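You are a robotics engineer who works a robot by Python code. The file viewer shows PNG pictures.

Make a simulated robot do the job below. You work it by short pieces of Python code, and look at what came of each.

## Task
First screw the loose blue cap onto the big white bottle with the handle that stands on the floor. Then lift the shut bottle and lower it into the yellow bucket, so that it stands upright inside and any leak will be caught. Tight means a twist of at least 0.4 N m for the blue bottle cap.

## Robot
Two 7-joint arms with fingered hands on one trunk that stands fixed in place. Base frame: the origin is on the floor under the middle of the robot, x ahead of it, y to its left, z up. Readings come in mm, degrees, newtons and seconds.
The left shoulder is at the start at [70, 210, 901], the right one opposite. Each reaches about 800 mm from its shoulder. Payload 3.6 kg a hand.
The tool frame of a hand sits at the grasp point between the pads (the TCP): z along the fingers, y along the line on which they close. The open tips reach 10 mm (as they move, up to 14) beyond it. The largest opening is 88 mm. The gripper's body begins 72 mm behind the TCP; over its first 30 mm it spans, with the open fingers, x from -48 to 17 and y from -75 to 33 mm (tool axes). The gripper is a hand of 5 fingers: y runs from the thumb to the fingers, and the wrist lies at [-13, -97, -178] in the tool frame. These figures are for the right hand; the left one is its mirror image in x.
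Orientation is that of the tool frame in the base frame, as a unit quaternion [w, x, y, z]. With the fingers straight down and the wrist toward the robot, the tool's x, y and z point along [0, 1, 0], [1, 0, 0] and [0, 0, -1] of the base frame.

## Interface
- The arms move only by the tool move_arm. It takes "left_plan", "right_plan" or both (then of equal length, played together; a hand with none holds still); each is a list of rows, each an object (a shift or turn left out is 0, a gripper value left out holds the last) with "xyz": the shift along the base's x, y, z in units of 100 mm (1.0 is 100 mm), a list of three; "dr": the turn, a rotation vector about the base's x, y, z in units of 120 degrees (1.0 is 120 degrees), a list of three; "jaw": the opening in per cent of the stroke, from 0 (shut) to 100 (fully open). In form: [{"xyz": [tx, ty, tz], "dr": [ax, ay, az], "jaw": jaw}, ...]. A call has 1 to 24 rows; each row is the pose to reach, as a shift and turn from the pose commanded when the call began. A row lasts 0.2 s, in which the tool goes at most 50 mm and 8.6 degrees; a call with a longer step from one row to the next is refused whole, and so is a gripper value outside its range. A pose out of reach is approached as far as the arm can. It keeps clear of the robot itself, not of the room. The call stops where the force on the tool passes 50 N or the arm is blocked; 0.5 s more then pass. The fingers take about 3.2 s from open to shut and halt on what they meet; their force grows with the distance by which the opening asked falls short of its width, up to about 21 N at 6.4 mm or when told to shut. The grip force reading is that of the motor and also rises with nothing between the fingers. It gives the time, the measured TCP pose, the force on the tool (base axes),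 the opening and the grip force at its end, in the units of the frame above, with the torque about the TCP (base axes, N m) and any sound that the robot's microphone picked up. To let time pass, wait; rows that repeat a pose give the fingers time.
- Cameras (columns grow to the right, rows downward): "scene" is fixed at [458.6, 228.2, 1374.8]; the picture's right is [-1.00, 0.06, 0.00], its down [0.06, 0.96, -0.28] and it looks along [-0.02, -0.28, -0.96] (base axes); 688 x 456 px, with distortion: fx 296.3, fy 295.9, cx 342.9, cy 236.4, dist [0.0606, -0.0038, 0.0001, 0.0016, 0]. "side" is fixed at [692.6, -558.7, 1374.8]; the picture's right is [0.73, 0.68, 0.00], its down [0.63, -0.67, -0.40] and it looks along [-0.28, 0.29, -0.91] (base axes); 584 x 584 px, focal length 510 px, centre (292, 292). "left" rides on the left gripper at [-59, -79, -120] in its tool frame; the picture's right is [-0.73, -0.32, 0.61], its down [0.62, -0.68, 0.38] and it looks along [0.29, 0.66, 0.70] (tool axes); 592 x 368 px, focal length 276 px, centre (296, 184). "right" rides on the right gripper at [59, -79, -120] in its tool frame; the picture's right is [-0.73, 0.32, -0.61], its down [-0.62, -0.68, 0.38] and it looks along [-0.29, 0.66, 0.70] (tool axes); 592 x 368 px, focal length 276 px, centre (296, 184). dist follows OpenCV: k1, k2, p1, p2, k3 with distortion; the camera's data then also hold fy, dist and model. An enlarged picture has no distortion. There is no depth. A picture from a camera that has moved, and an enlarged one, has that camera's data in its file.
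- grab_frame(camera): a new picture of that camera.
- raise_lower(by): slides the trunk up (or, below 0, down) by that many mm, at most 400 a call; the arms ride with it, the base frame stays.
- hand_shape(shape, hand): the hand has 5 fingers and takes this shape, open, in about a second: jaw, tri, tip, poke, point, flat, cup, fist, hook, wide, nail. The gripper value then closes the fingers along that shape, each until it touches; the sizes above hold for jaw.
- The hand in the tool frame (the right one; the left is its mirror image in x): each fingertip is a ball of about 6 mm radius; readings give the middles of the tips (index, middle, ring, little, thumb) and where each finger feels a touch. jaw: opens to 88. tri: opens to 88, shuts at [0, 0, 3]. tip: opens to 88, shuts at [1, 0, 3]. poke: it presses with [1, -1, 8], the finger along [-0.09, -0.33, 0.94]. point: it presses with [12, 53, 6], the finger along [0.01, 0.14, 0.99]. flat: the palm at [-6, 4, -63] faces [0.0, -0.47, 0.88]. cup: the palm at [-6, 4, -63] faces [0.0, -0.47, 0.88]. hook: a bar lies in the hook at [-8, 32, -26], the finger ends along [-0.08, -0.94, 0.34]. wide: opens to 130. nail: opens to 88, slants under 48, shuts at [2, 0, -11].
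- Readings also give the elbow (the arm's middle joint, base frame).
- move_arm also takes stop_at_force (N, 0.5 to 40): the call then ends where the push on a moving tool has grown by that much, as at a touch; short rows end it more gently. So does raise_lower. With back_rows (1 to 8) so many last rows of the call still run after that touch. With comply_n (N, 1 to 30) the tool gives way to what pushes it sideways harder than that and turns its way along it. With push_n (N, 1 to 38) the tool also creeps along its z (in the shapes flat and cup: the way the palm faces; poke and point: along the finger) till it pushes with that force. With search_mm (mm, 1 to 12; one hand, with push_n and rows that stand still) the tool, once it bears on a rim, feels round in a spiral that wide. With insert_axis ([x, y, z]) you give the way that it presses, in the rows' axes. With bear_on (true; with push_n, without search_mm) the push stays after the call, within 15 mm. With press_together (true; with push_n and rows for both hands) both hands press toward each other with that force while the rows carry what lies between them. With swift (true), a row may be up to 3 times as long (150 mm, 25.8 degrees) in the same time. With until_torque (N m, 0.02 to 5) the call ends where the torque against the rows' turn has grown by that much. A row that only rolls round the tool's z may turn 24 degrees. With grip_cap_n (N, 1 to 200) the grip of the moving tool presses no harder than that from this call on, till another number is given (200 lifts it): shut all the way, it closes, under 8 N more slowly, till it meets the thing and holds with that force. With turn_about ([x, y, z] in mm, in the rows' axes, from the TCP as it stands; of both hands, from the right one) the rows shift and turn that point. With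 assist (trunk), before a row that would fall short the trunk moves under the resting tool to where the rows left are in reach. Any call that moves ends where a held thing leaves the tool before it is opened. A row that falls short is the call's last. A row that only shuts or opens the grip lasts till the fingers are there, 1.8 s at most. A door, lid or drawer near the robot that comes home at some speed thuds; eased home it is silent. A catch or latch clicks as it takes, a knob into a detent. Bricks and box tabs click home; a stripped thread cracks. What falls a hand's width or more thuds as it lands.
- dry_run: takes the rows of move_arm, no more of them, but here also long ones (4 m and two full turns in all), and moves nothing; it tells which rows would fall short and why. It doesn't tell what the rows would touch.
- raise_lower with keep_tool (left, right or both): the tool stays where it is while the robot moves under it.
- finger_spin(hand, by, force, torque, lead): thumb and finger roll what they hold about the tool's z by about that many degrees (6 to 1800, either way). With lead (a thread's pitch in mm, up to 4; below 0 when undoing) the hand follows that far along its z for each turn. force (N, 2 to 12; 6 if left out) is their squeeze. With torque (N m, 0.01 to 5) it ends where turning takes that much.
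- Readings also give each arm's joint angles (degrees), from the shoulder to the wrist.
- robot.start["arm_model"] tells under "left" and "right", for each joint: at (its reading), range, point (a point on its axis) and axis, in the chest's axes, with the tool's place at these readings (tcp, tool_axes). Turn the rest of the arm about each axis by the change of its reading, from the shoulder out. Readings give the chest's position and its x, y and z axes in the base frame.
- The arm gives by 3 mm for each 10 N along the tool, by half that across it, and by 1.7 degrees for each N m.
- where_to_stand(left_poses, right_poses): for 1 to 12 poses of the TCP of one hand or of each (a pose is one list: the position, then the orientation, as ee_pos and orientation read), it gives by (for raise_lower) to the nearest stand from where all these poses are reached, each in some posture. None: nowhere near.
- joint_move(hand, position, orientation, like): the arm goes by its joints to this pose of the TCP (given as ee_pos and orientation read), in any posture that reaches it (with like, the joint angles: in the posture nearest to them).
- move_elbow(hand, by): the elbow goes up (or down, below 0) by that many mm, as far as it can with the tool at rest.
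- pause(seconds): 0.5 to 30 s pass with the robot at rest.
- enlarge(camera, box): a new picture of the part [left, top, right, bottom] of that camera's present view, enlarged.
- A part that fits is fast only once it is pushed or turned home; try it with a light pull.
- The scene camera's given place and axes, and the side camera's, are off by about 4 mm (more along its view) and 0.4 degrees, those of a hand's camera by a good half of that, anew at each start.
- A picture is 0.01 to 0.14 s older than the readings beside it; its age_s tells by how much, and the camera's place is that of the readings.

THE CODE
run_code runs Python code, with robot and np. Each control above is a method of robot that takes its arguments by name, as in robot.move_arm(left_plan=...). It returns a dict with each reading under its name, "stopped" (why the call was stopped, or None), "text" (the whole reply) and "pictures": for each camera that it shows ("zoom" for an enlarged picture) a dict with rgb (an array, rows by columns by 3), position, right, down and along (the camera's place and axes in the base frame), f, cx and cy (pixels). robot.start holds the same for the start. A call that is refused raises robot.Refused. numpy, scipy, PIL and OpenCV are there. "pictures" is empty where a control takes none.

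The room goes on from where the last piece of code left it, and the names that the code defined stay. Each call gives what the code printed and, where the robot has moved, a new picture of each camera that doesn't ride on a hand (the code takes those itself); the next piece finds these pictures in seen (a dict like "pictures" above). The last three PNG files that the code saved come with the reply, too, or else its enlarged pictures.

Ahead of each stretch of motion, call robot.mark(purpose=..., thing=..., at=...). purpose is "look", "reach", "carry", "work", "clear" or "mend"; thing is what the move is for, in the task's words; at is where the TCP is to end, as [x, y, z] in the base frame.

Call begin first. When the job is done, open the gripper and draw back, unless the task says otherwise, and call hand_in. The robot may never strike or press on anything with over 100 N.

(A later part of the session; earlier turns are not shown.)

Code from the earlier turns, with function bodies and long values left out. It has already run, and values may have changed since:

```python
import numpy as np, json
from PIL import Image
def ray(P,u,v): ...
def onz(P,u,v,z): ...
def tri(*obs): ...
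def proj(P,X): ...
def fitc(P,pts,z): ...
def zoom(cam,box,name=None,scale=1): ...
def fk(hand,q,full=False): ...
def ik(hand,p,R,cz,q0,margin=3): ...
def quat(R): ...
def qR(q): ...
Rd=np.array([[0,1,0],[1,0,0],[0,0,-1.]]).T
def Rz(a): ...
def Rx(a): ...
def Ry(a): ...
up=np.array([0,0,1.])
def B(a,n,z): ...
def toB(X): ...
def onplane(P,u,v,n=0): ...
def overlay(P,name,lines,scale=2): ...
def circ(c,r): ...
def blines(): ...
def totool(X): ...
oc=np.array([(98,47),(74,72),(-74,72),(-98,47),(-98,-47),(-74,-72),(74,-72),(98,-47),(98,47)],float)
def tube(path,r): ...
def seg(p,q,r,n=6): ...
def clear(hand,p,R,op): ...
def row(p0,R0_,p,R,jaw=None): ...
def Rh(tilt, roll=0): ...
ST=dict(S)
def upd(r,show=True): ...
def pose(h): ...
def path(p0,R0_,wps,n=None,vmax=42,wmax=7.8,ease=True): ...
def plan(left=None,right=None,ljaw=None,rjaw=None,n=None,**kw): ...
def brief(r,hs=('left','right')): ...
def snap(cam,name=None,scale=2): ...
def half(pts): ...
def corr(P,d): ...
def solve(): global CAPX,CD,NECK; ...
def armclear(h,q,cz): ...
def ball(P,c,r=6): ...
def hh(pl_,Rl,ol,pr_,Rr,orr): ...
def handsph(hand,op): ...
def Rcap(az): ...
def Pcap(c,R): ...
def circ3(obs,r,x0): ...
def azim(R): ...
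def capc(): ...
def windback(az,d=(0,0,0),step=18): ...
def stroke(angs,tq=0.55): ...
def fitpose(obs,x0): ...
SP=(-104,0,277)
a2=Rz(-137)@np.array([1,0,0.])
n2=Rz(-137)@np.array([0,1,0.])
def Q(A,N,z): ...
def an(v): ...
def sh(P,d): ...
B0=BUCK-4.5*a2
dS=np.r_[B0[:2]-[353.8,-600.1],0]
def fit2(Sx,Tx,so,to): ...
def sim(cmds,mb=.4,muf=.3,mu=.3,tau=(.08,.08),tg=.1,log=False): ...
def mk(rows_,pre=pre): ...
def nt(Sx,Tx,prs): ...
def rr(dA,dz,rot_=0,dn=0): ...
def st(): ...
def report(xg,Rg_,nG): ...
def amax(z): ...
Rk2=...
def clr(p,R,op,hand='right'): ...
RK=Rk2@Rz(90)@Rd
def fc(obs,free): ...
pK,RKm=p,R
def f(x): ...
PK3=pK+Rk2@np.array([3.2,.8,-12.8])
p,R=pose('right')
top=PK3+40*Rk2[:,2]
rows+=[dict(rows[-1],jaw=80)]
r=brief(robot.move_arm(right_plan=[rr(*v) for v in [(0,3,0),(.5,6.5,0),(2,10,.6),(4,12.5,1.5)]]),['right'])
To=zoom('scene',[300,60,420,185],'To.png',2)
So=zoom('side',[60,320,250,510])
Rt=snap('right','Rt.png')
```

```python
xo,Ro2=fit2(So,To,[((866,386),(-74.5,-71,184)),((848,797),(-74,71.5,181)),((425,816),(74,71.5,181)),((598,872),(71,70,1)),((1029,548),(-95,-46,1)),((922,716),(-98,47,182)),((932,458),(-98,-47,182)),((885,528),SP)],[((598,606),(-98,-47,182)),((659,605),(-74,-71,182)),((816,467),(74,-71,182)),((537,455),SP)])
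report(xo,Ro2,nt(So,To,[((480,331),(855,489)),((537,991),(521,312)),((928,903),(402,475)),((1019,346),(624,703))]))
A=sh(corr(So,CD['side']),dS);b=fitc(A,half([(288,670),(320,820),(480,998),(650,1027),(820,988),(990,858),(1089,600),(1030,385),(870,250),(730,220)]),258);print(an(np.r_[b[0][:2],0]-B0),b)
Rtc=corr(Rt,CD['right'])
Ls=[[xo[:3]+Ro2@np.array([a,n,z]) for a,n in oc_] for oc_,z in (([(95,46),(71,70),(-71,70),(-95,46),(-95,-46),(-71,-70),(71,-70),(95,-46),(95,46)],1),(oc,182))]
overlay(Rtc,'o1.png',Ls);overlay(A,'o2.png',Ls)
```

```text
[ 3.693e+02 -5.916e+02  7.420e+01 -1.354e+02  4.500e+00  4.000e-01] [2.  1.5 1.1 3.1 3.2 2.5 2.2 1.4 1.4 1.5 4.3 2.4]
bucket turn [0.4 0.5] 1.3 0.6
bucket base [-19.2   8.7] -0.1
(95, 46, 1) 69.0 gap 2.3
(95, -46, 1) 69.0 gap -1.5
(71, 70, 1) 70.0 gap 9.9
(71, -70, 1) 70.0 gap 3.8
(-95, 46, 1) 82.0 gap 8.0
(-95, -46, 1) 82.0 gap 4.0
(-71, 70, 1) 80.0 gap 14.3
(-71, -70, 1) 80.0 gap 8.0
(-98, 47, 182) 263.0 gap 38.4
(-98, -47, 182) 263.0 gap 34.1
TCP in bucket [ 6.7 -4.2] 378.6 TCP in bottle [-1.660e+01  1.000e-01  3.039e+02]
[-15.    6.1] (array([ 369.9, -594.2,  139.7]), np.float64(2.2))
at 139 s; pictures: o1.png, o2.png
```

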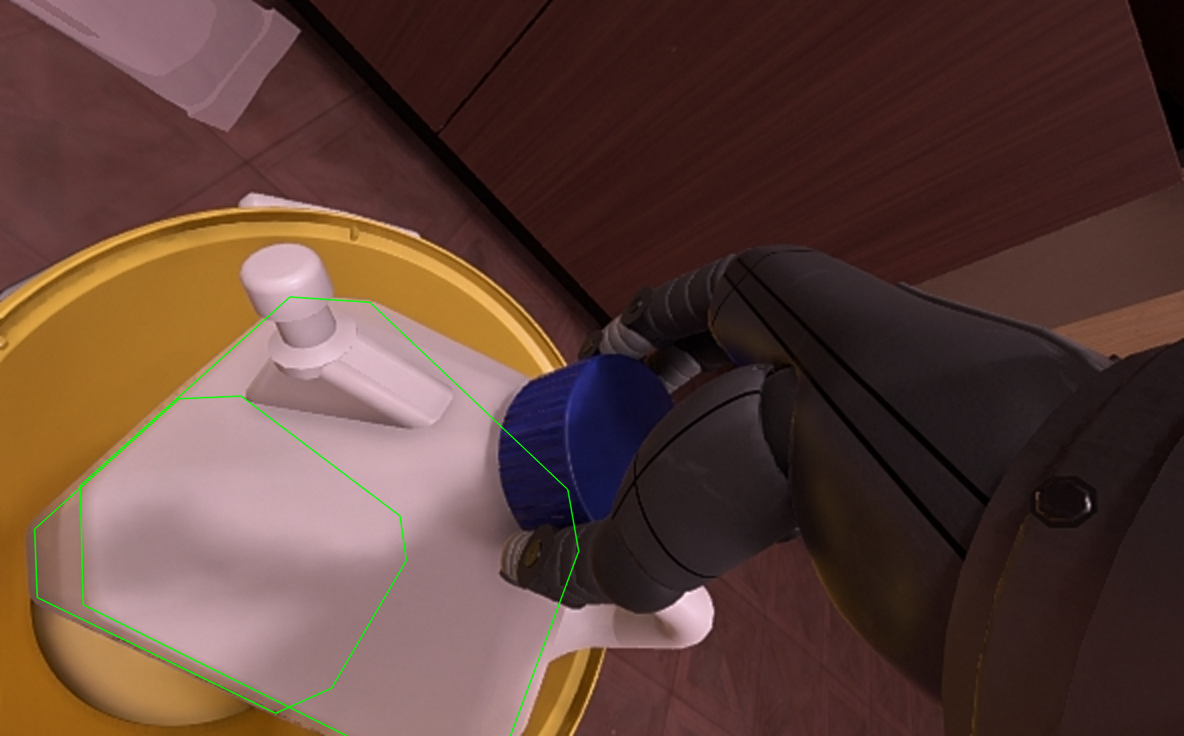

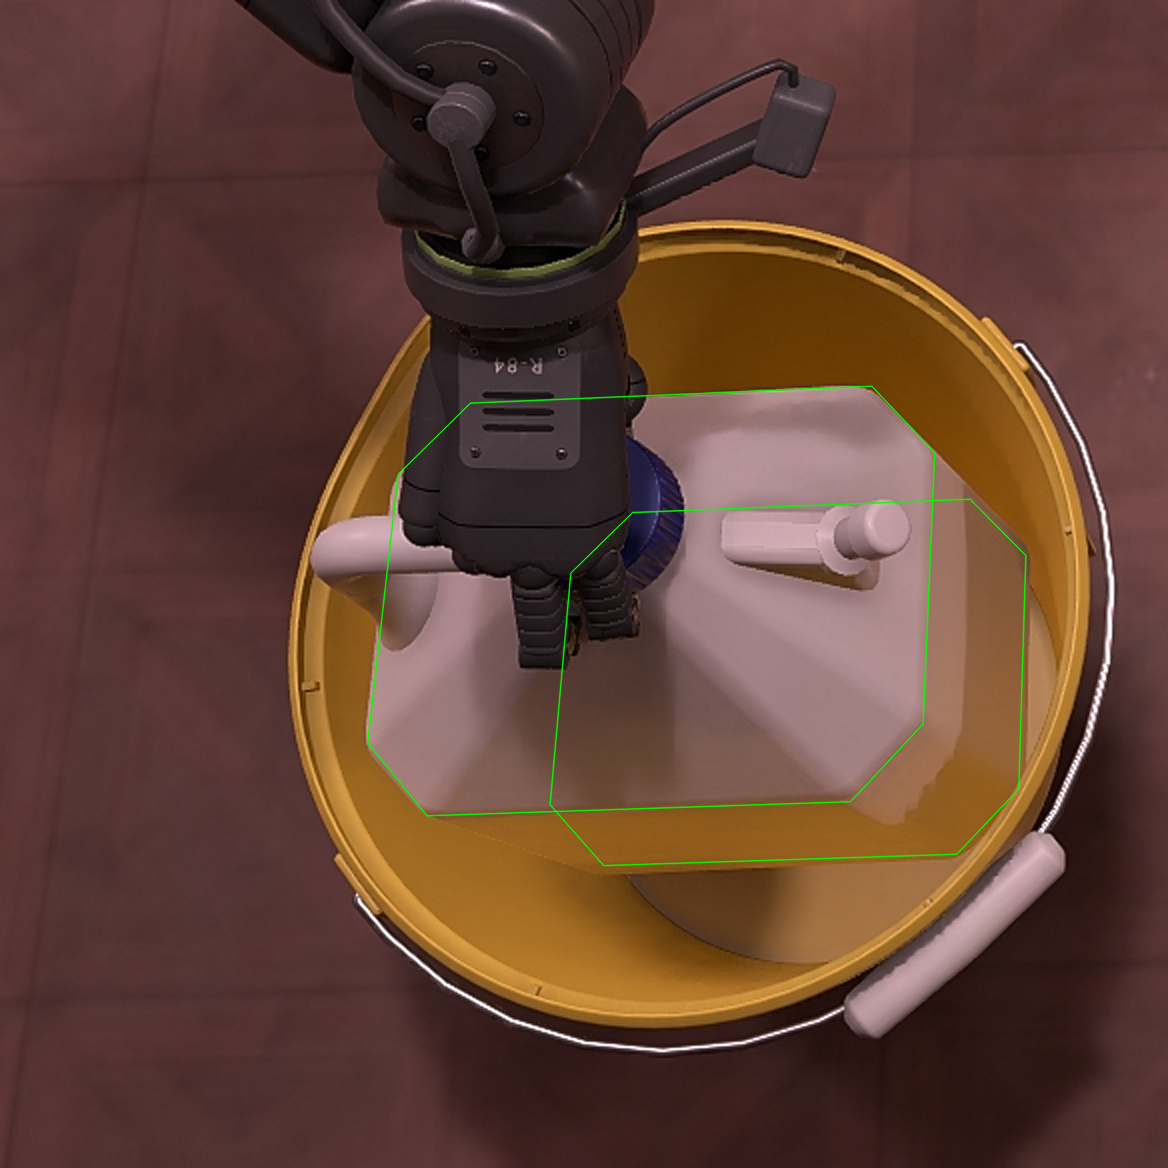

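```python
p,R=pose('right')
robot.mark(purpose='carry',thing='big white bottle',at=(p-24*a2+1.5*n2-3*up).tolist())
r=brief(robot.move_arm(right_plan=[rr(-8,-.3,-1.5,.5),rr(-17,-.7,-3,1),rr(-24,-1,-4,1.5)]),['right']);st()
Sp=zoom('side',[60,320,260,520],'Sp.png',2);Tp=zoom('scene',[300,60,420,185],'Tp.png',2);Ru=snap('right','Ru.png')
```

```text
t 140.4 stopped None chest [2.3, -2.3, 742.3]
right {'ee_pos': [381.3, -579.5, 379.9], 'orientation': [0.04, 0.924, 0.37, -0.087], 'contact_force': [-2.7, -1.5, -15.6], 'ft_torque': [0.18, 0.0, -0.01], 'opening': 35.3, 'grasp_force': 21.2, 'fingertips': [[8.8, 26.4, 2.6], [-9.1, 26.5, 4.6], [-20.6, -3.6, -55.1], [-31.1, -5.1, -59.4], [0.9, -27.5, 2.7]], 'joint angles': [88.4, 90.9, -123.4, 101.4, 34.0, -54.2, 84.3], 'elbow': [86.6, -516.0, 722.6]}
{'right_touch': [[8.7, 25.3, -0.1], [-7.9, 24.3, 1.9], None, None, [0.5, -24.2, -0.3]], "right joints allow a turn about the tool's z of": [70.0, -30.0]}
A,N [-33.3   3.1] F [ 3.  -0.7] -15.6 T [-13.2  12.3]
at 140 s; pictures: scene, side, Sp.png, Tp.png, Ru.png
```

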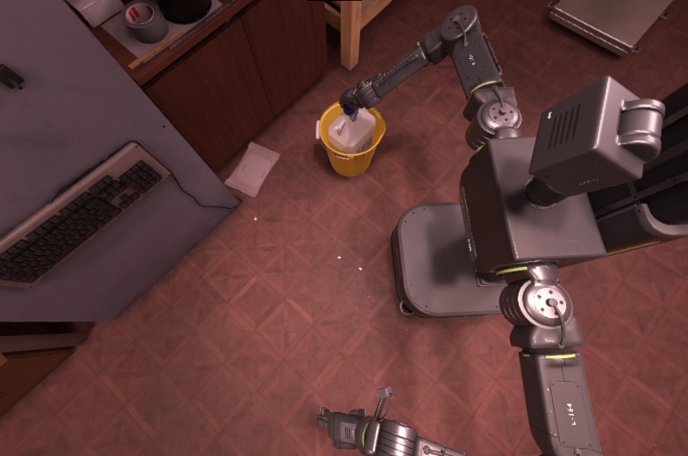

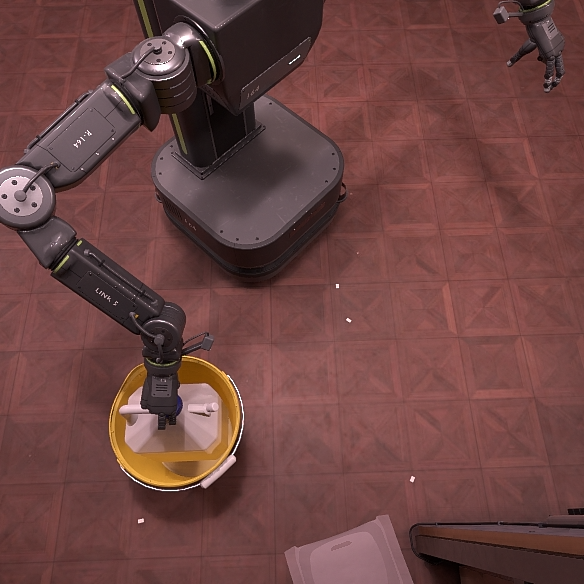

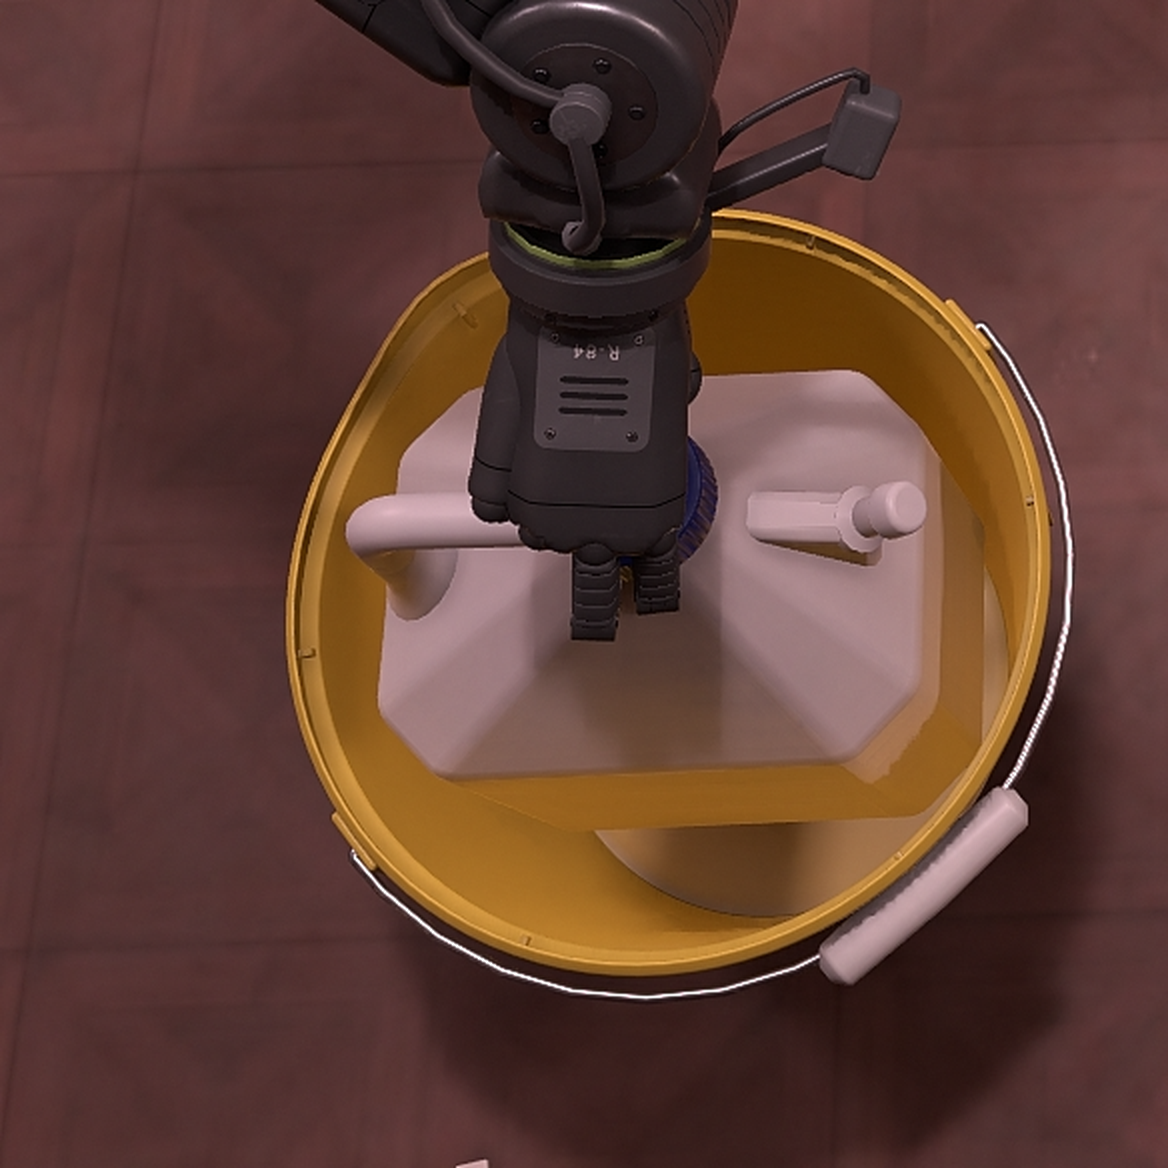

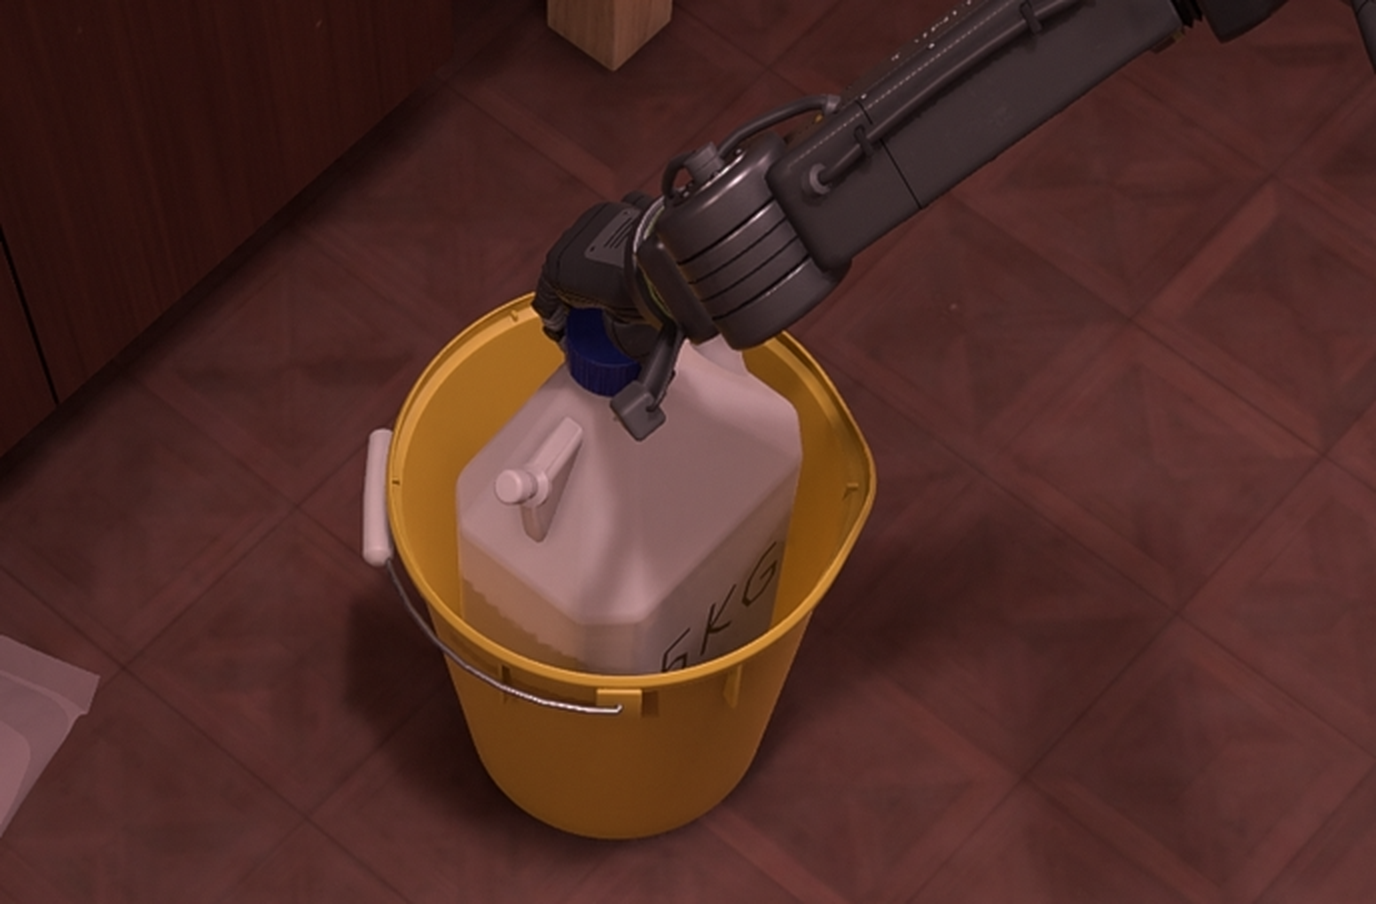

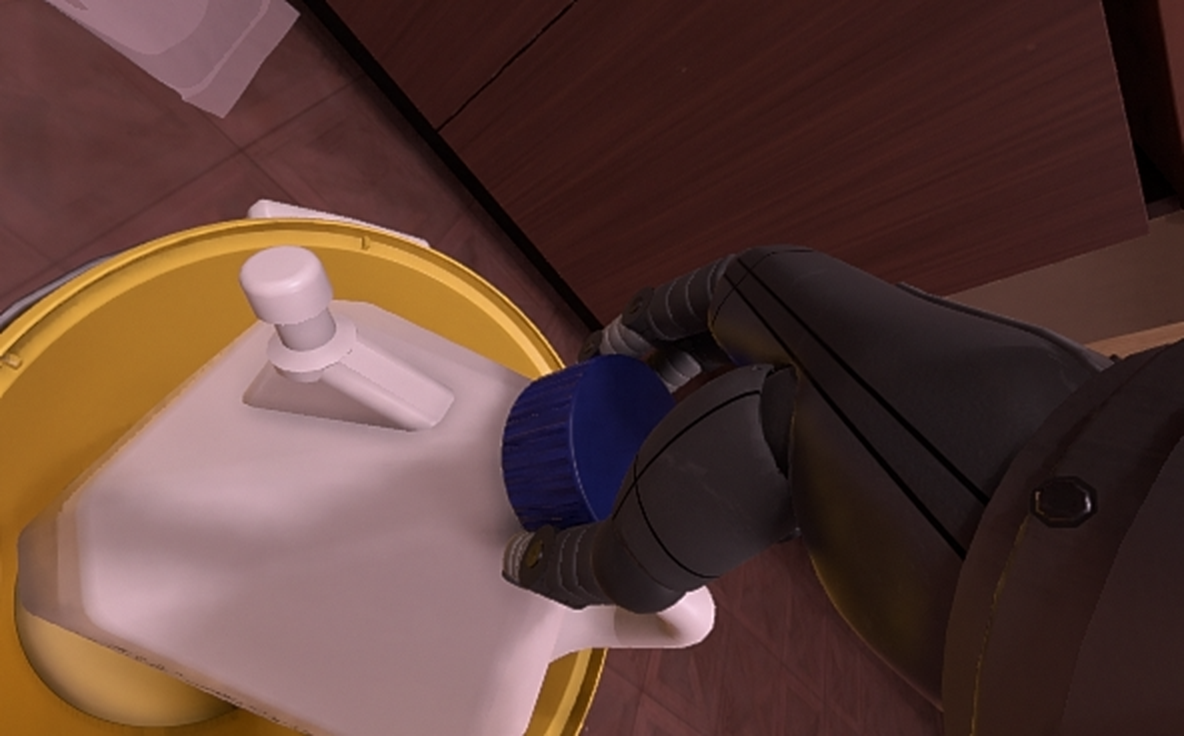

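```python
xp,Rp2=fit2(Sp,Tp,[((852,369),(-74.5,-71,184)),((845,761),(-74,71.5,181)),((441,779),(74,71.5,181)),((572,830),(71,70,1)),((915,815),(-71,70,1)),((984,520),(-95,-46,1)),((916,684),(-98,47,182)),((922,436),(-98,-47,182)),((903,506),SP)],[((581,623),(-98,-47,182)),((641,621),(-74,-71,182)),((801,472),(74,-71,182)),((509,485),SP)])
report(xp,Rp2,nt(Sp,Tp,[((463,313),(851,487)),((528,941),(514,316)),((898,857),(396,483)),((980,325),(620,709))]))
```

```text
[ 3.710e+02 -5.907e+02  7.510e+01 -1.348e+02  8.000e-01  1.000e-01] [4.4 2.  0.5 2.7 1.4 4.1 2.4 1.4 2.  2.3 1.5 4.9 3.6]
bucket turn [-0.2 -0.9] 1.7 1.1
bucket base [-18.1   6. ] 2.0
(95, 46, 1) 71.0 gap 2.5
(95, -46, 1) 71.0 gap 0.8
(71, 70, 1) 72.0 gap 9.2
(71, -70, 1) 72.0 gap 6.3
(-95, 46, 1) 77.0 gap 5.2
(-95, -46, 1) 77.0 gap 3.4
(-71, 70, 1) 76.0 gap 11.3
(-71, -70, 1) 76.0 gap 8.4
(-98, 47, 182) 258.0 gap 29.6
(-98, -47, 182) 258.0 gap 27.0
TCP in bucket [-9.3 -3.7] 378.1 TCP in bottle [-1.960e+01 -3.000e-01  3.046e+02]
at 140 s; pictures: none, as the robot has not moved
```

```python
p,R=pose('right')
robot.mark(purpose='carry',thing='big white bottle',at=(p+6*a2-2*up).tolist())
r=brief(robot.move_arm(right_plan=[rr(1.5,-2.5,.3),rr(3.5,-5,.7),rr(5.5,-7,1),rr(7,-8.5,1.2)]),['right']);st()
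Sq=zoom('side',[60,320,260,520],'Sq.png',2);Tq=zoom('scene',[300,60,420,185],'Tq.png',2)
```

```text
t 141.5 stopped None chest [1.8, -0.0, 741.0]
right {'ee_pos': [378.3, -580.5, 376.1], 'orientation': [0.037, 0.924, 0.372, -0.08], 'contact_force': [1.5, 3.5, -4.2], 'ft_torque': [0.08, -0.07, 0.03], 'opening': 35.1, 'grasp_force': 21.0, 'fingertips': [[8.8, 26.4, 2.6], [-8.0, 26.4, 4.5], [-20.6, -3.6, -55.1], [-31.1, -5.1, -59.4], [0.9, -27.5, 2.7]], 'joint angles': [87.8, 91.4, -123.6, 100.8, 33.5, -51.8, 85.0], 'elbow': [85.9, -518.0, 723.9]}
{'right_touch': [[8.2, 23.9, 0.5], [-6.8, 23.6, 0.7], None, None, [-0.1, -24.0, -0.5]], "right joints allow a turn about the tool's z of": [80.0, -30.0]}
A,N [-30.4   1.8] F [-3.5 -1.5] -4.2 T [-1.1 10.6]
at 142 s; pictures: scene, side, Sq.png, Tq.png
```

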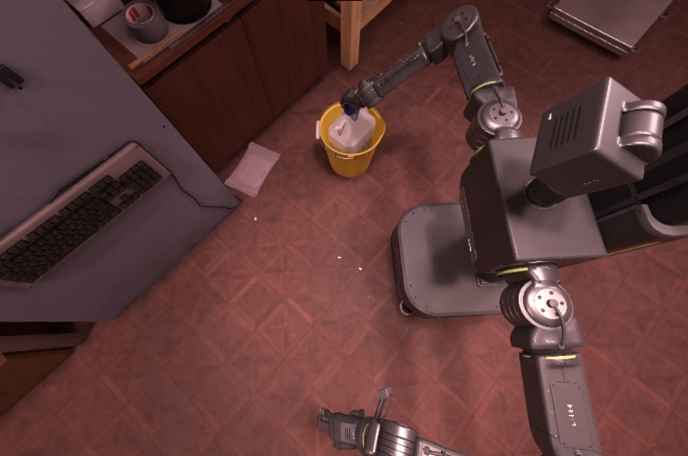

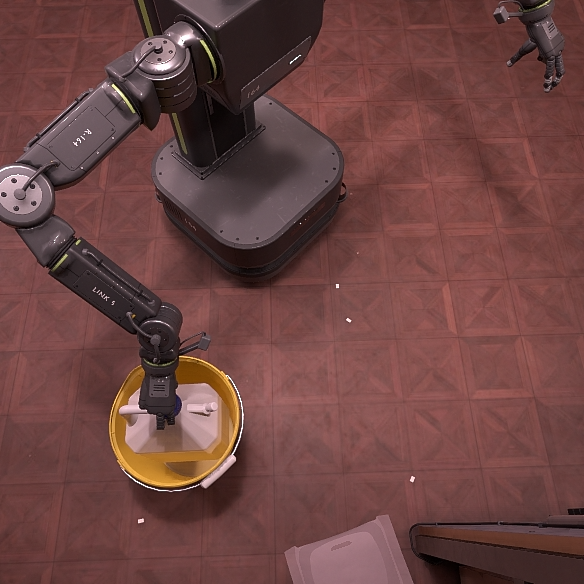

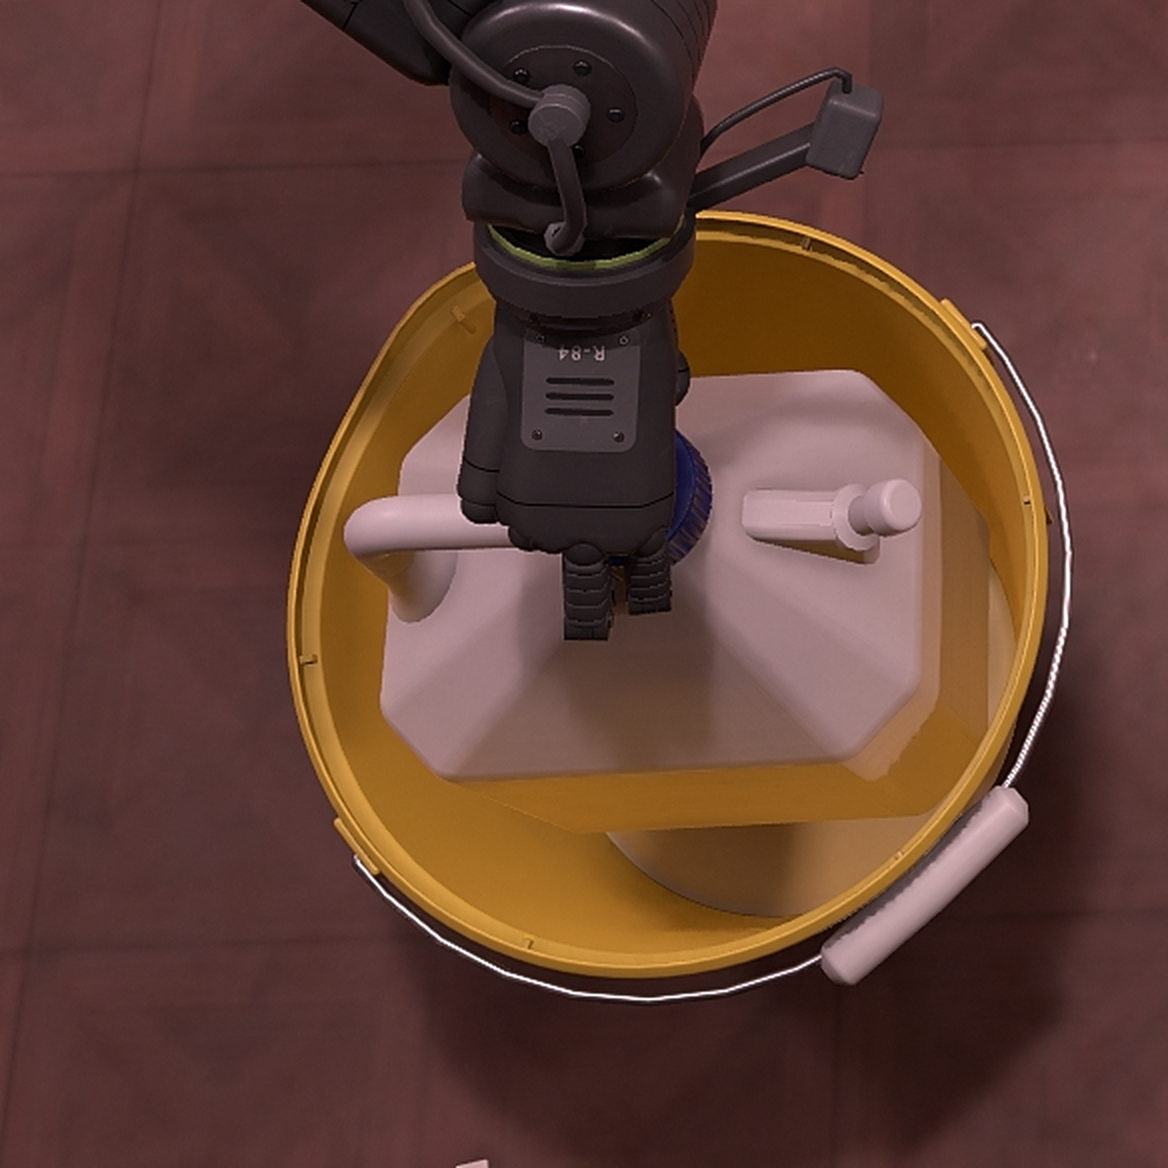

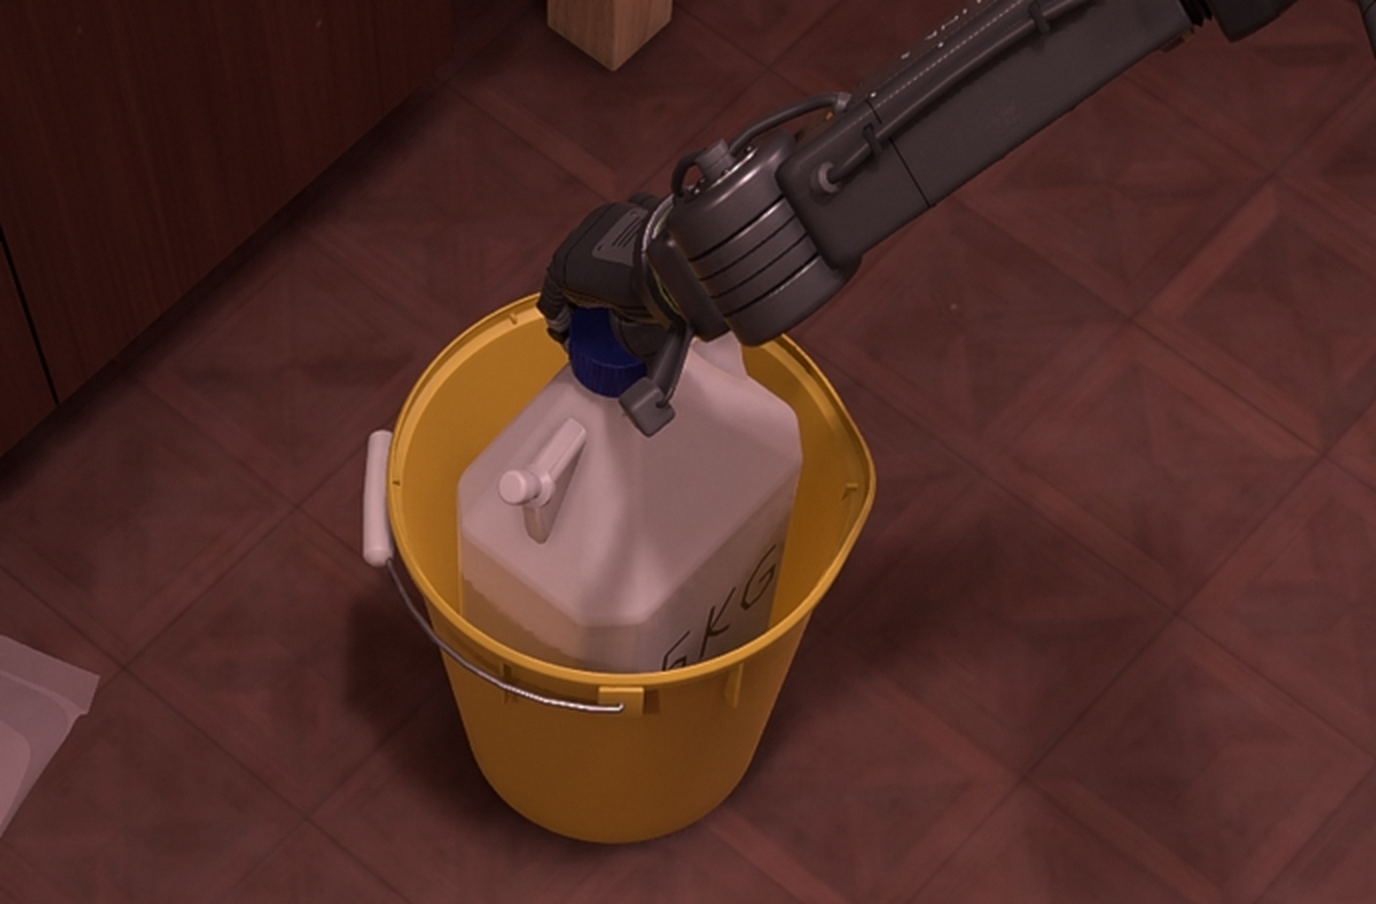

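```python
print(pose('right'))
print(a2,n2,B0)
zoom('side',[60,320,260,520],'S.png',2)
zoom('scene',[300,60,420,185],'T.png',2)
```

```text
(array([ 378.3, -580.5,  376.1]), array([[ 0.71041144,  0.69342523, -0.12032054],
       [ 0.68158439, -0.72047415, -0.12790508],
       [-0.17538045,  0.00885663, -0.9844609 ]]))
[-0.7313537  -0.68199836  0.        ] [ 0.68199836 -0.7313537   0.        ] [ 354.79109166 -599.93100738    0.        ]
at 142 s; pictures: S.png, T.png
```

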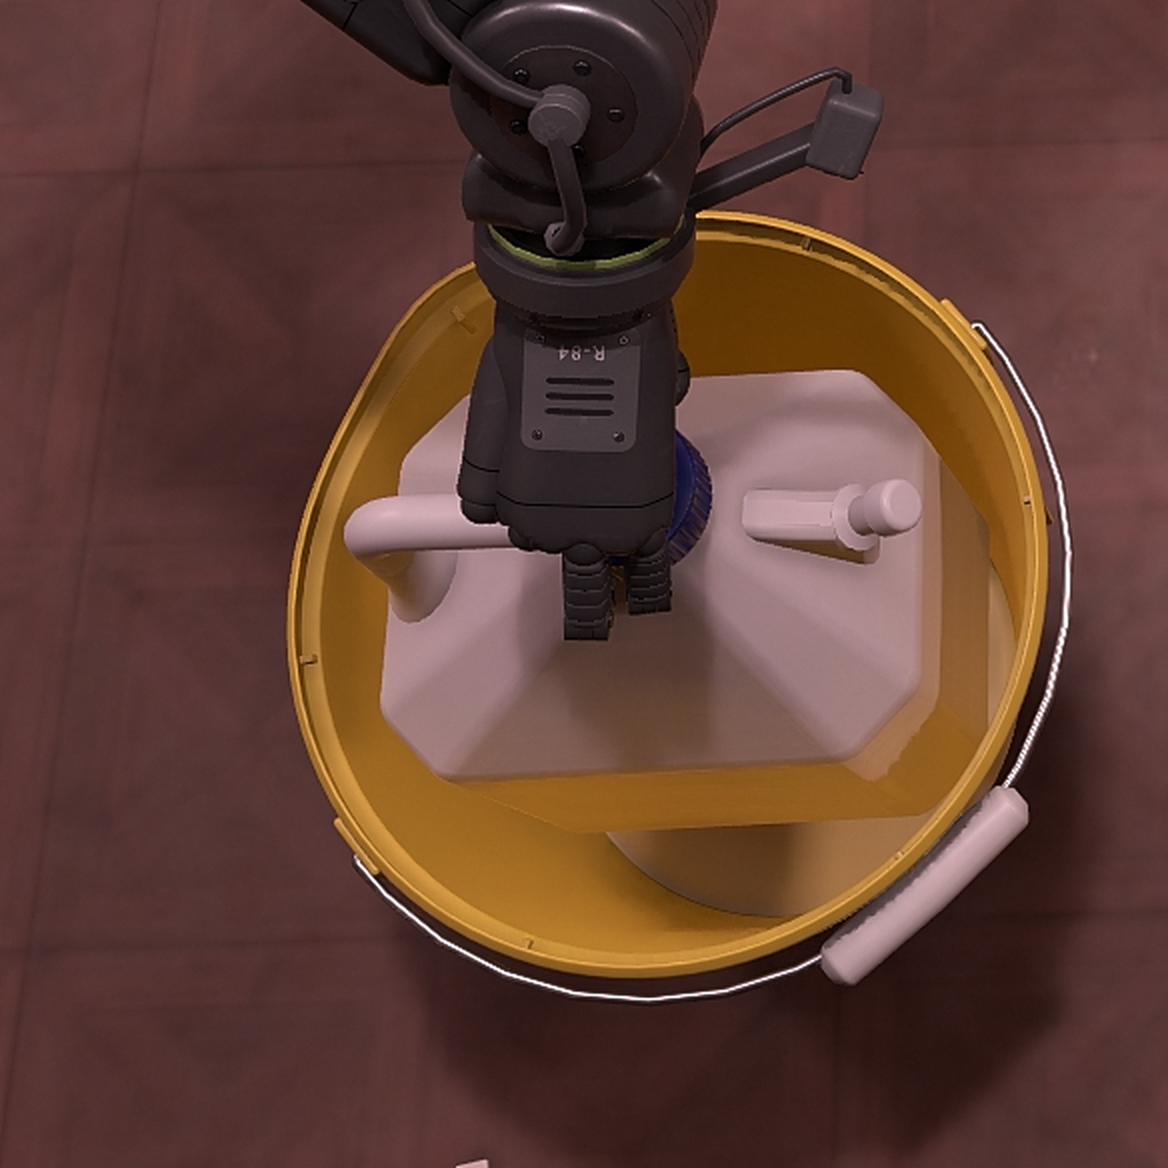

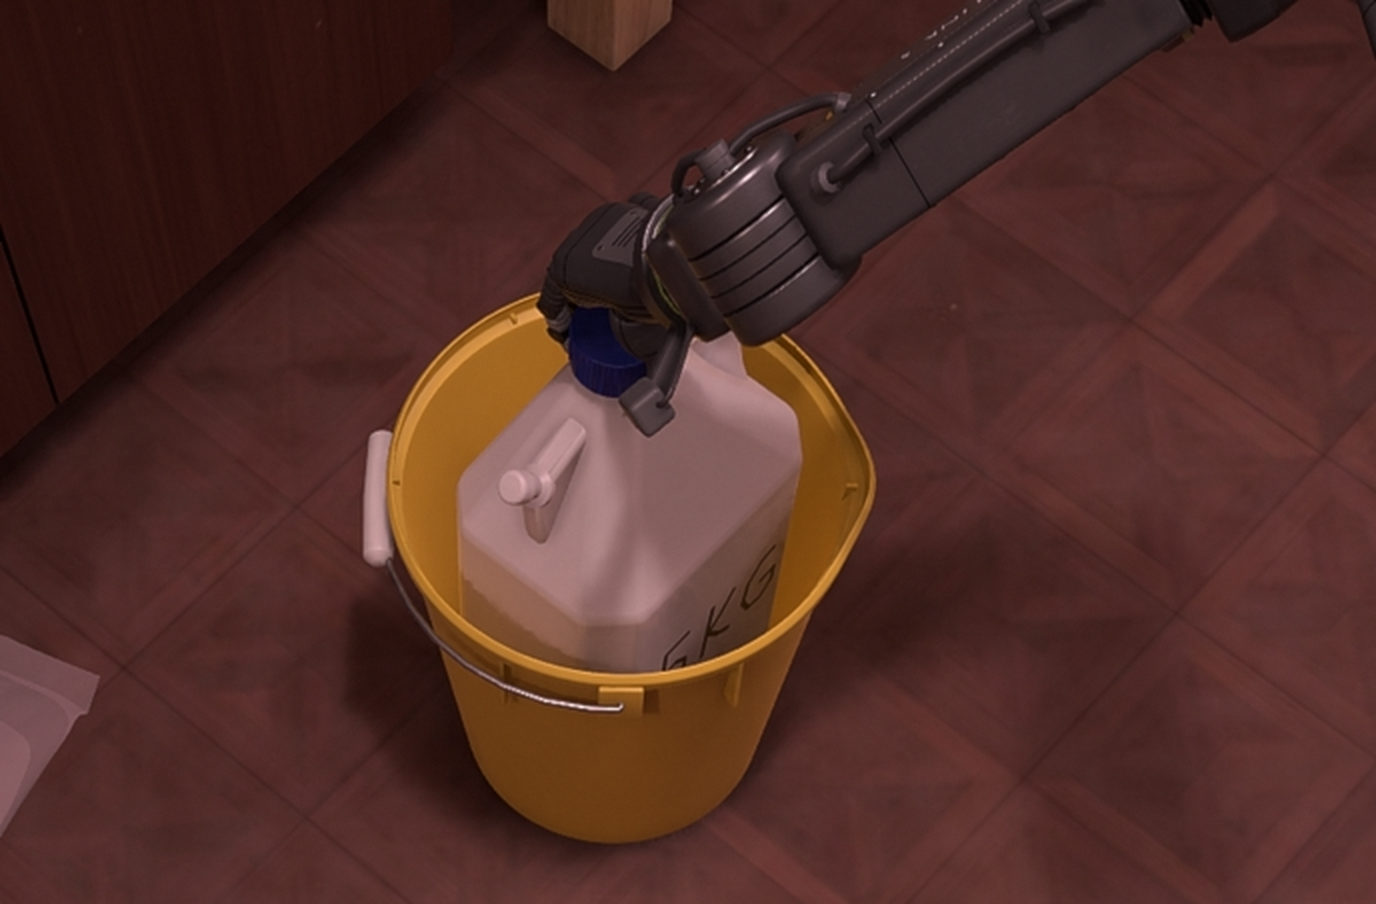

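```python
p0,R0c=pose('right')
print(ST['right_opening'])
way=[(p0+np.array([0,0,70.]),R0c),(np.array([405,-500,500.]),Rz(-35)@Rd),(np.array([413,-400,520.]),Rz(-25)@Rd)]
pl=plan(right=way)
print(len(pl['right_plan']))
print(robot.dry_run(**pl)['text'][:600])
robot.mark(purpose='clear',thing='big white bottle',at=p0.tolist())
r=robot.move_arm(right_plan=[{'jaw':85}]);brief(r,['right'])
zoom('side',[60,320,260,520],'S.png',2)
zoom('scene',[300,60,420,185],'T.png',2)
```

```text
35.1
8
every row is in reach
right fingertips at the last pose, as now bent (base frame): [[439.0, -405.0, 510.0], [432.0, -421.0, 509.0], [399.0, -420.0, 568.0], [394.0, -428.0, 572.0], [387.0, -390.0, 510.0]]
t 145.3 stopped None chest [1.4, 0.1, 740.9]
right {'ee_pos': [379.4, -581.2, 376.9], 'orientation': [0.035, 0.924, 0.372, -0.08], 'contact_force': [-0.1, 0.6, 0.1], 'ft_torque': [-0.03, 0.0, -0.02], 'opening': 73.0, 'grasp_force': 0.0, 'fingertips': [[7.2, 44.1, 2.5], [-8.0, 43.3, 2.5], [-20.5, -6.5, -47.4], [-30.3, -7.7, -52.2], [0.0, -43.9, 2.3]], 'joint angles': [87.5, 91.5, -123.1, 100.9, 34.0, -52.1, 84.5], 'elbow': [85.2, -517.6, 724.0]}
{'left_mean force': [0.0, 0.12, 0.0], 'right_mean force': [0.17, 0.05, -2.93], "right joints allow a turn about the tool's z of": [70.0, -30.0]}
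at 145 s; pictures: scene, side, S.png, T.png
```

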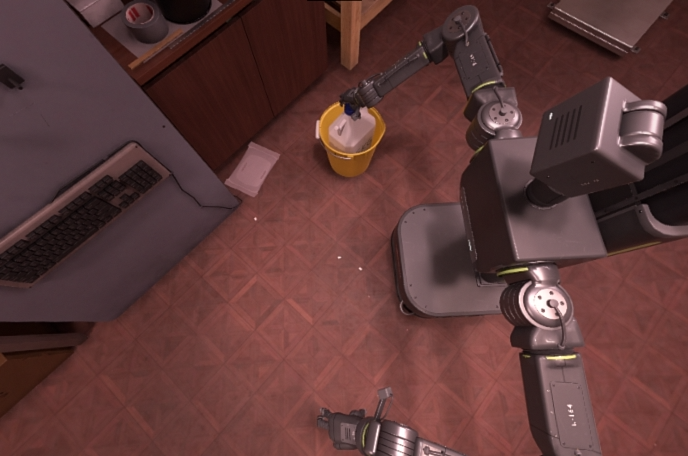

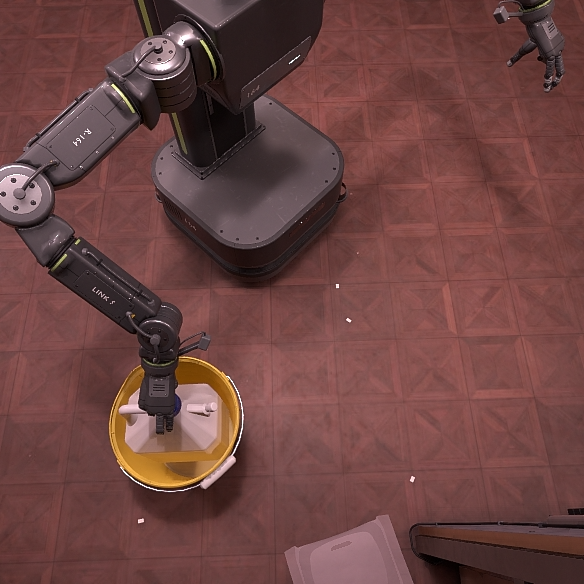

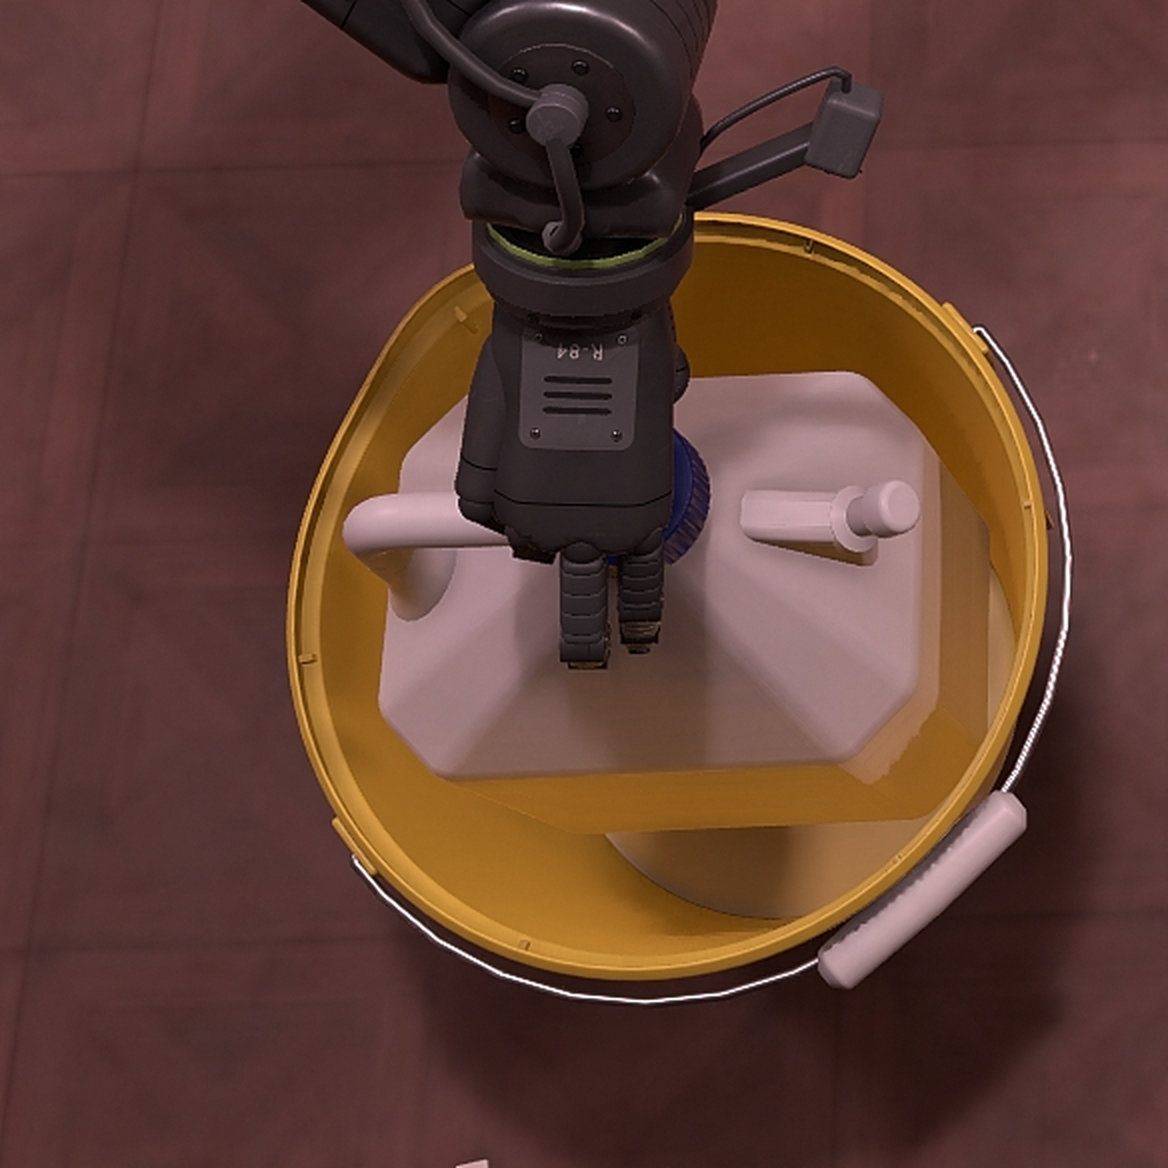

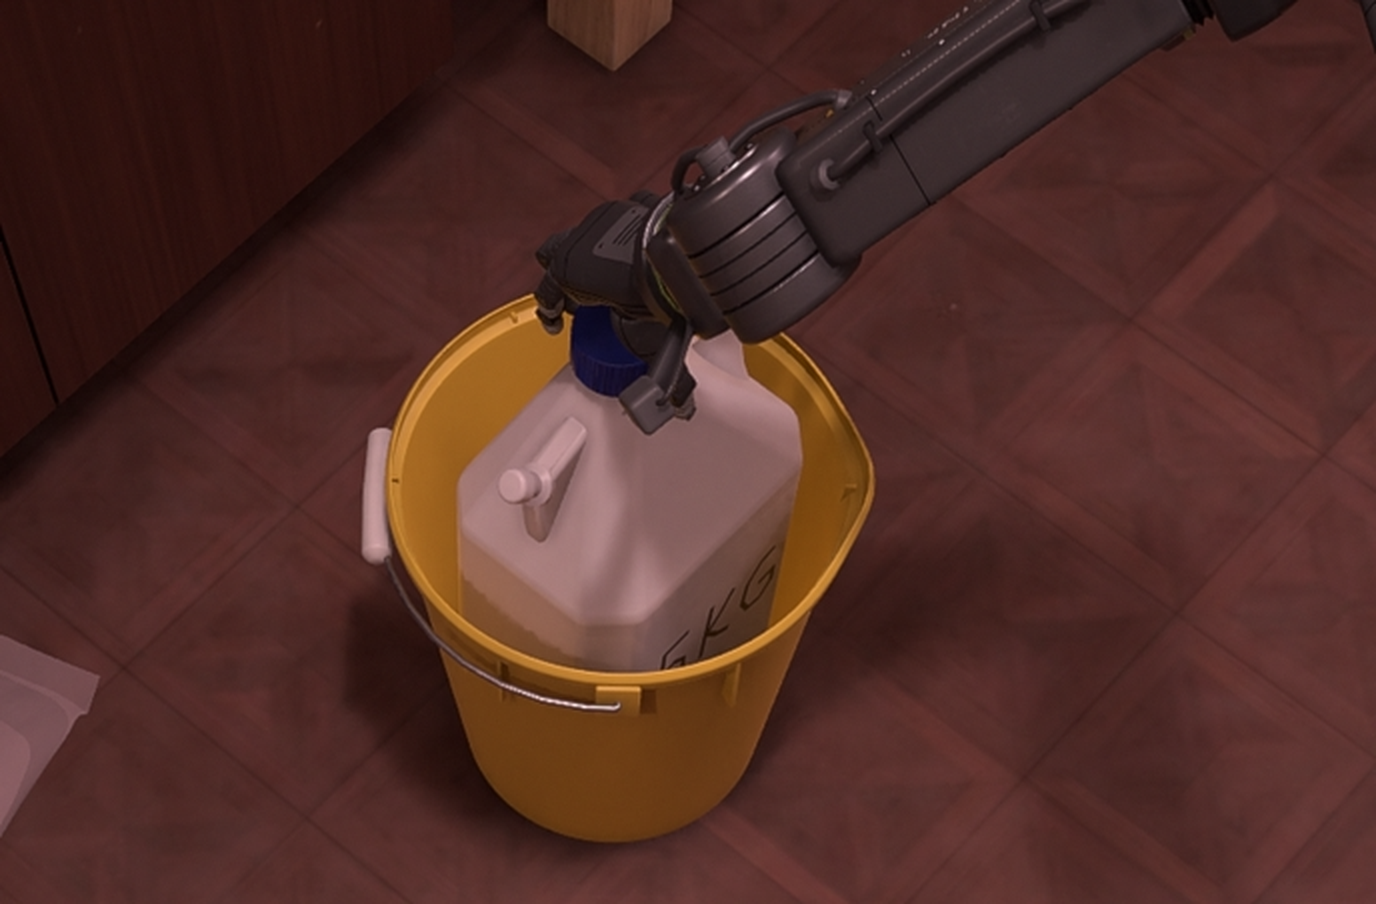

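```python
p0,R0c=pose('right')
way=[(p0+np.array([0,0,70.]),R0c),(np.array([405,-500,500.]),Rz(-35)@Rd),(np.array([413,-400,520.]),Rz(-25)@Rd)]
pl=plan(right=way,n=10)
for q in pl['right_plan']: print(np.round(np.array(q['xyz'])*100),np.round(np.array(q['dr'])*120,1))
d=robot.dry_run(**pl)['text']; print(d[:100])
assert 'every row is in reach' in d
assert np.hypot(*pl['right_plan'][1]['xyz'][:2])<0.08
robot.mark(purpose='clear',thing='big white bottle',at=[413,-400,520])
r=robot.move_arm(**pl);brief(r)
PS=zoom('side',[60,320,260,520],'S.png',2)
PT=zoom('scene',[300,60,420,185],'T.png',2)
```

```text
[ 0.  0. 20.] [0. 0. 0.]
[ 0.  0. 52.] [0. 0. 0.]
[ 1.  1. 77.] [ 0.7 -0.6  1. ]
[ 8. 20. 96.] [ 3.2 -2.5  4.5]
[ 19.  52. 113.] [ 5.6 -4.5  7.9]
[ 26.  83. 124.] [ 7.8 -6.3 11.4]
[ 29. 112. 132.] [ 8.  -6.1 14.4]
[ 32. 143. 139.] [ 8.2 -5.9 17.4]
[ 33. 168. 142.] [ 8.3 -5.7 19.9]
[ 34. 181. 143.] [ 8.4 -5.6 21.1]
every row is in reach
right fingertips at the last pose, as now bent (base frame): [[453.0, -414.0, 
t 147.7 stopped None chest [1.3, 0.3, 741.2]
left {'ee_pos': [469.4, 427.6, 559.7], 'orientation': [-0.001, 0.712, 0.702, 0.0], 'contact_force': [-0.1, 0.2, -0.1], 'ft_torque': [0.03, 0.01, 0.0], 'opening': 87.7, 'grasp_force': 0.0, 'fingertips': [[-8.0, 49.0, 2.7], [8.4, 50.1, 4.1], [20.4, -5.6, -45.4], [29.9, -7.2, -52.2], [0.1, -50.2, 1.1]], 'joint angles': [88.9, 91.7, -89.6, 112.5, 75.1, -54.9, 24.8], 'elbow': [90.6, 516.4, 738.6]}
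right {'ee_pos': [412.0, -399.5, 511.3], 'orientation': [0.002, 0.845, 0.535, 0.002], 'contact_force': [-0.2, 0.2, -0.2], 'ft_torque': [-0.01, -0.02, -0.03], 'opening': 73.0, 'grasp_force': 0.0, 'fingertips': [[7.2, 44.1, 2.5], [-8.0, 43.3, 2.5], [-20.5, -6.5, -47.4], [-30.3, -7.7, -52.2], [0.0, -43.9, 2.3]], 'joint angles': [95.5, 95.8, -106.3, 131.7, 46.8, -67.0, 71.6], 'elbow': [65.7, -519.3, 733.2]}
{"right joints allow a turn about the tool's z of": [10.0, -120.0]}
at 148 s; pictures: scene, side, S.png, T.png
```

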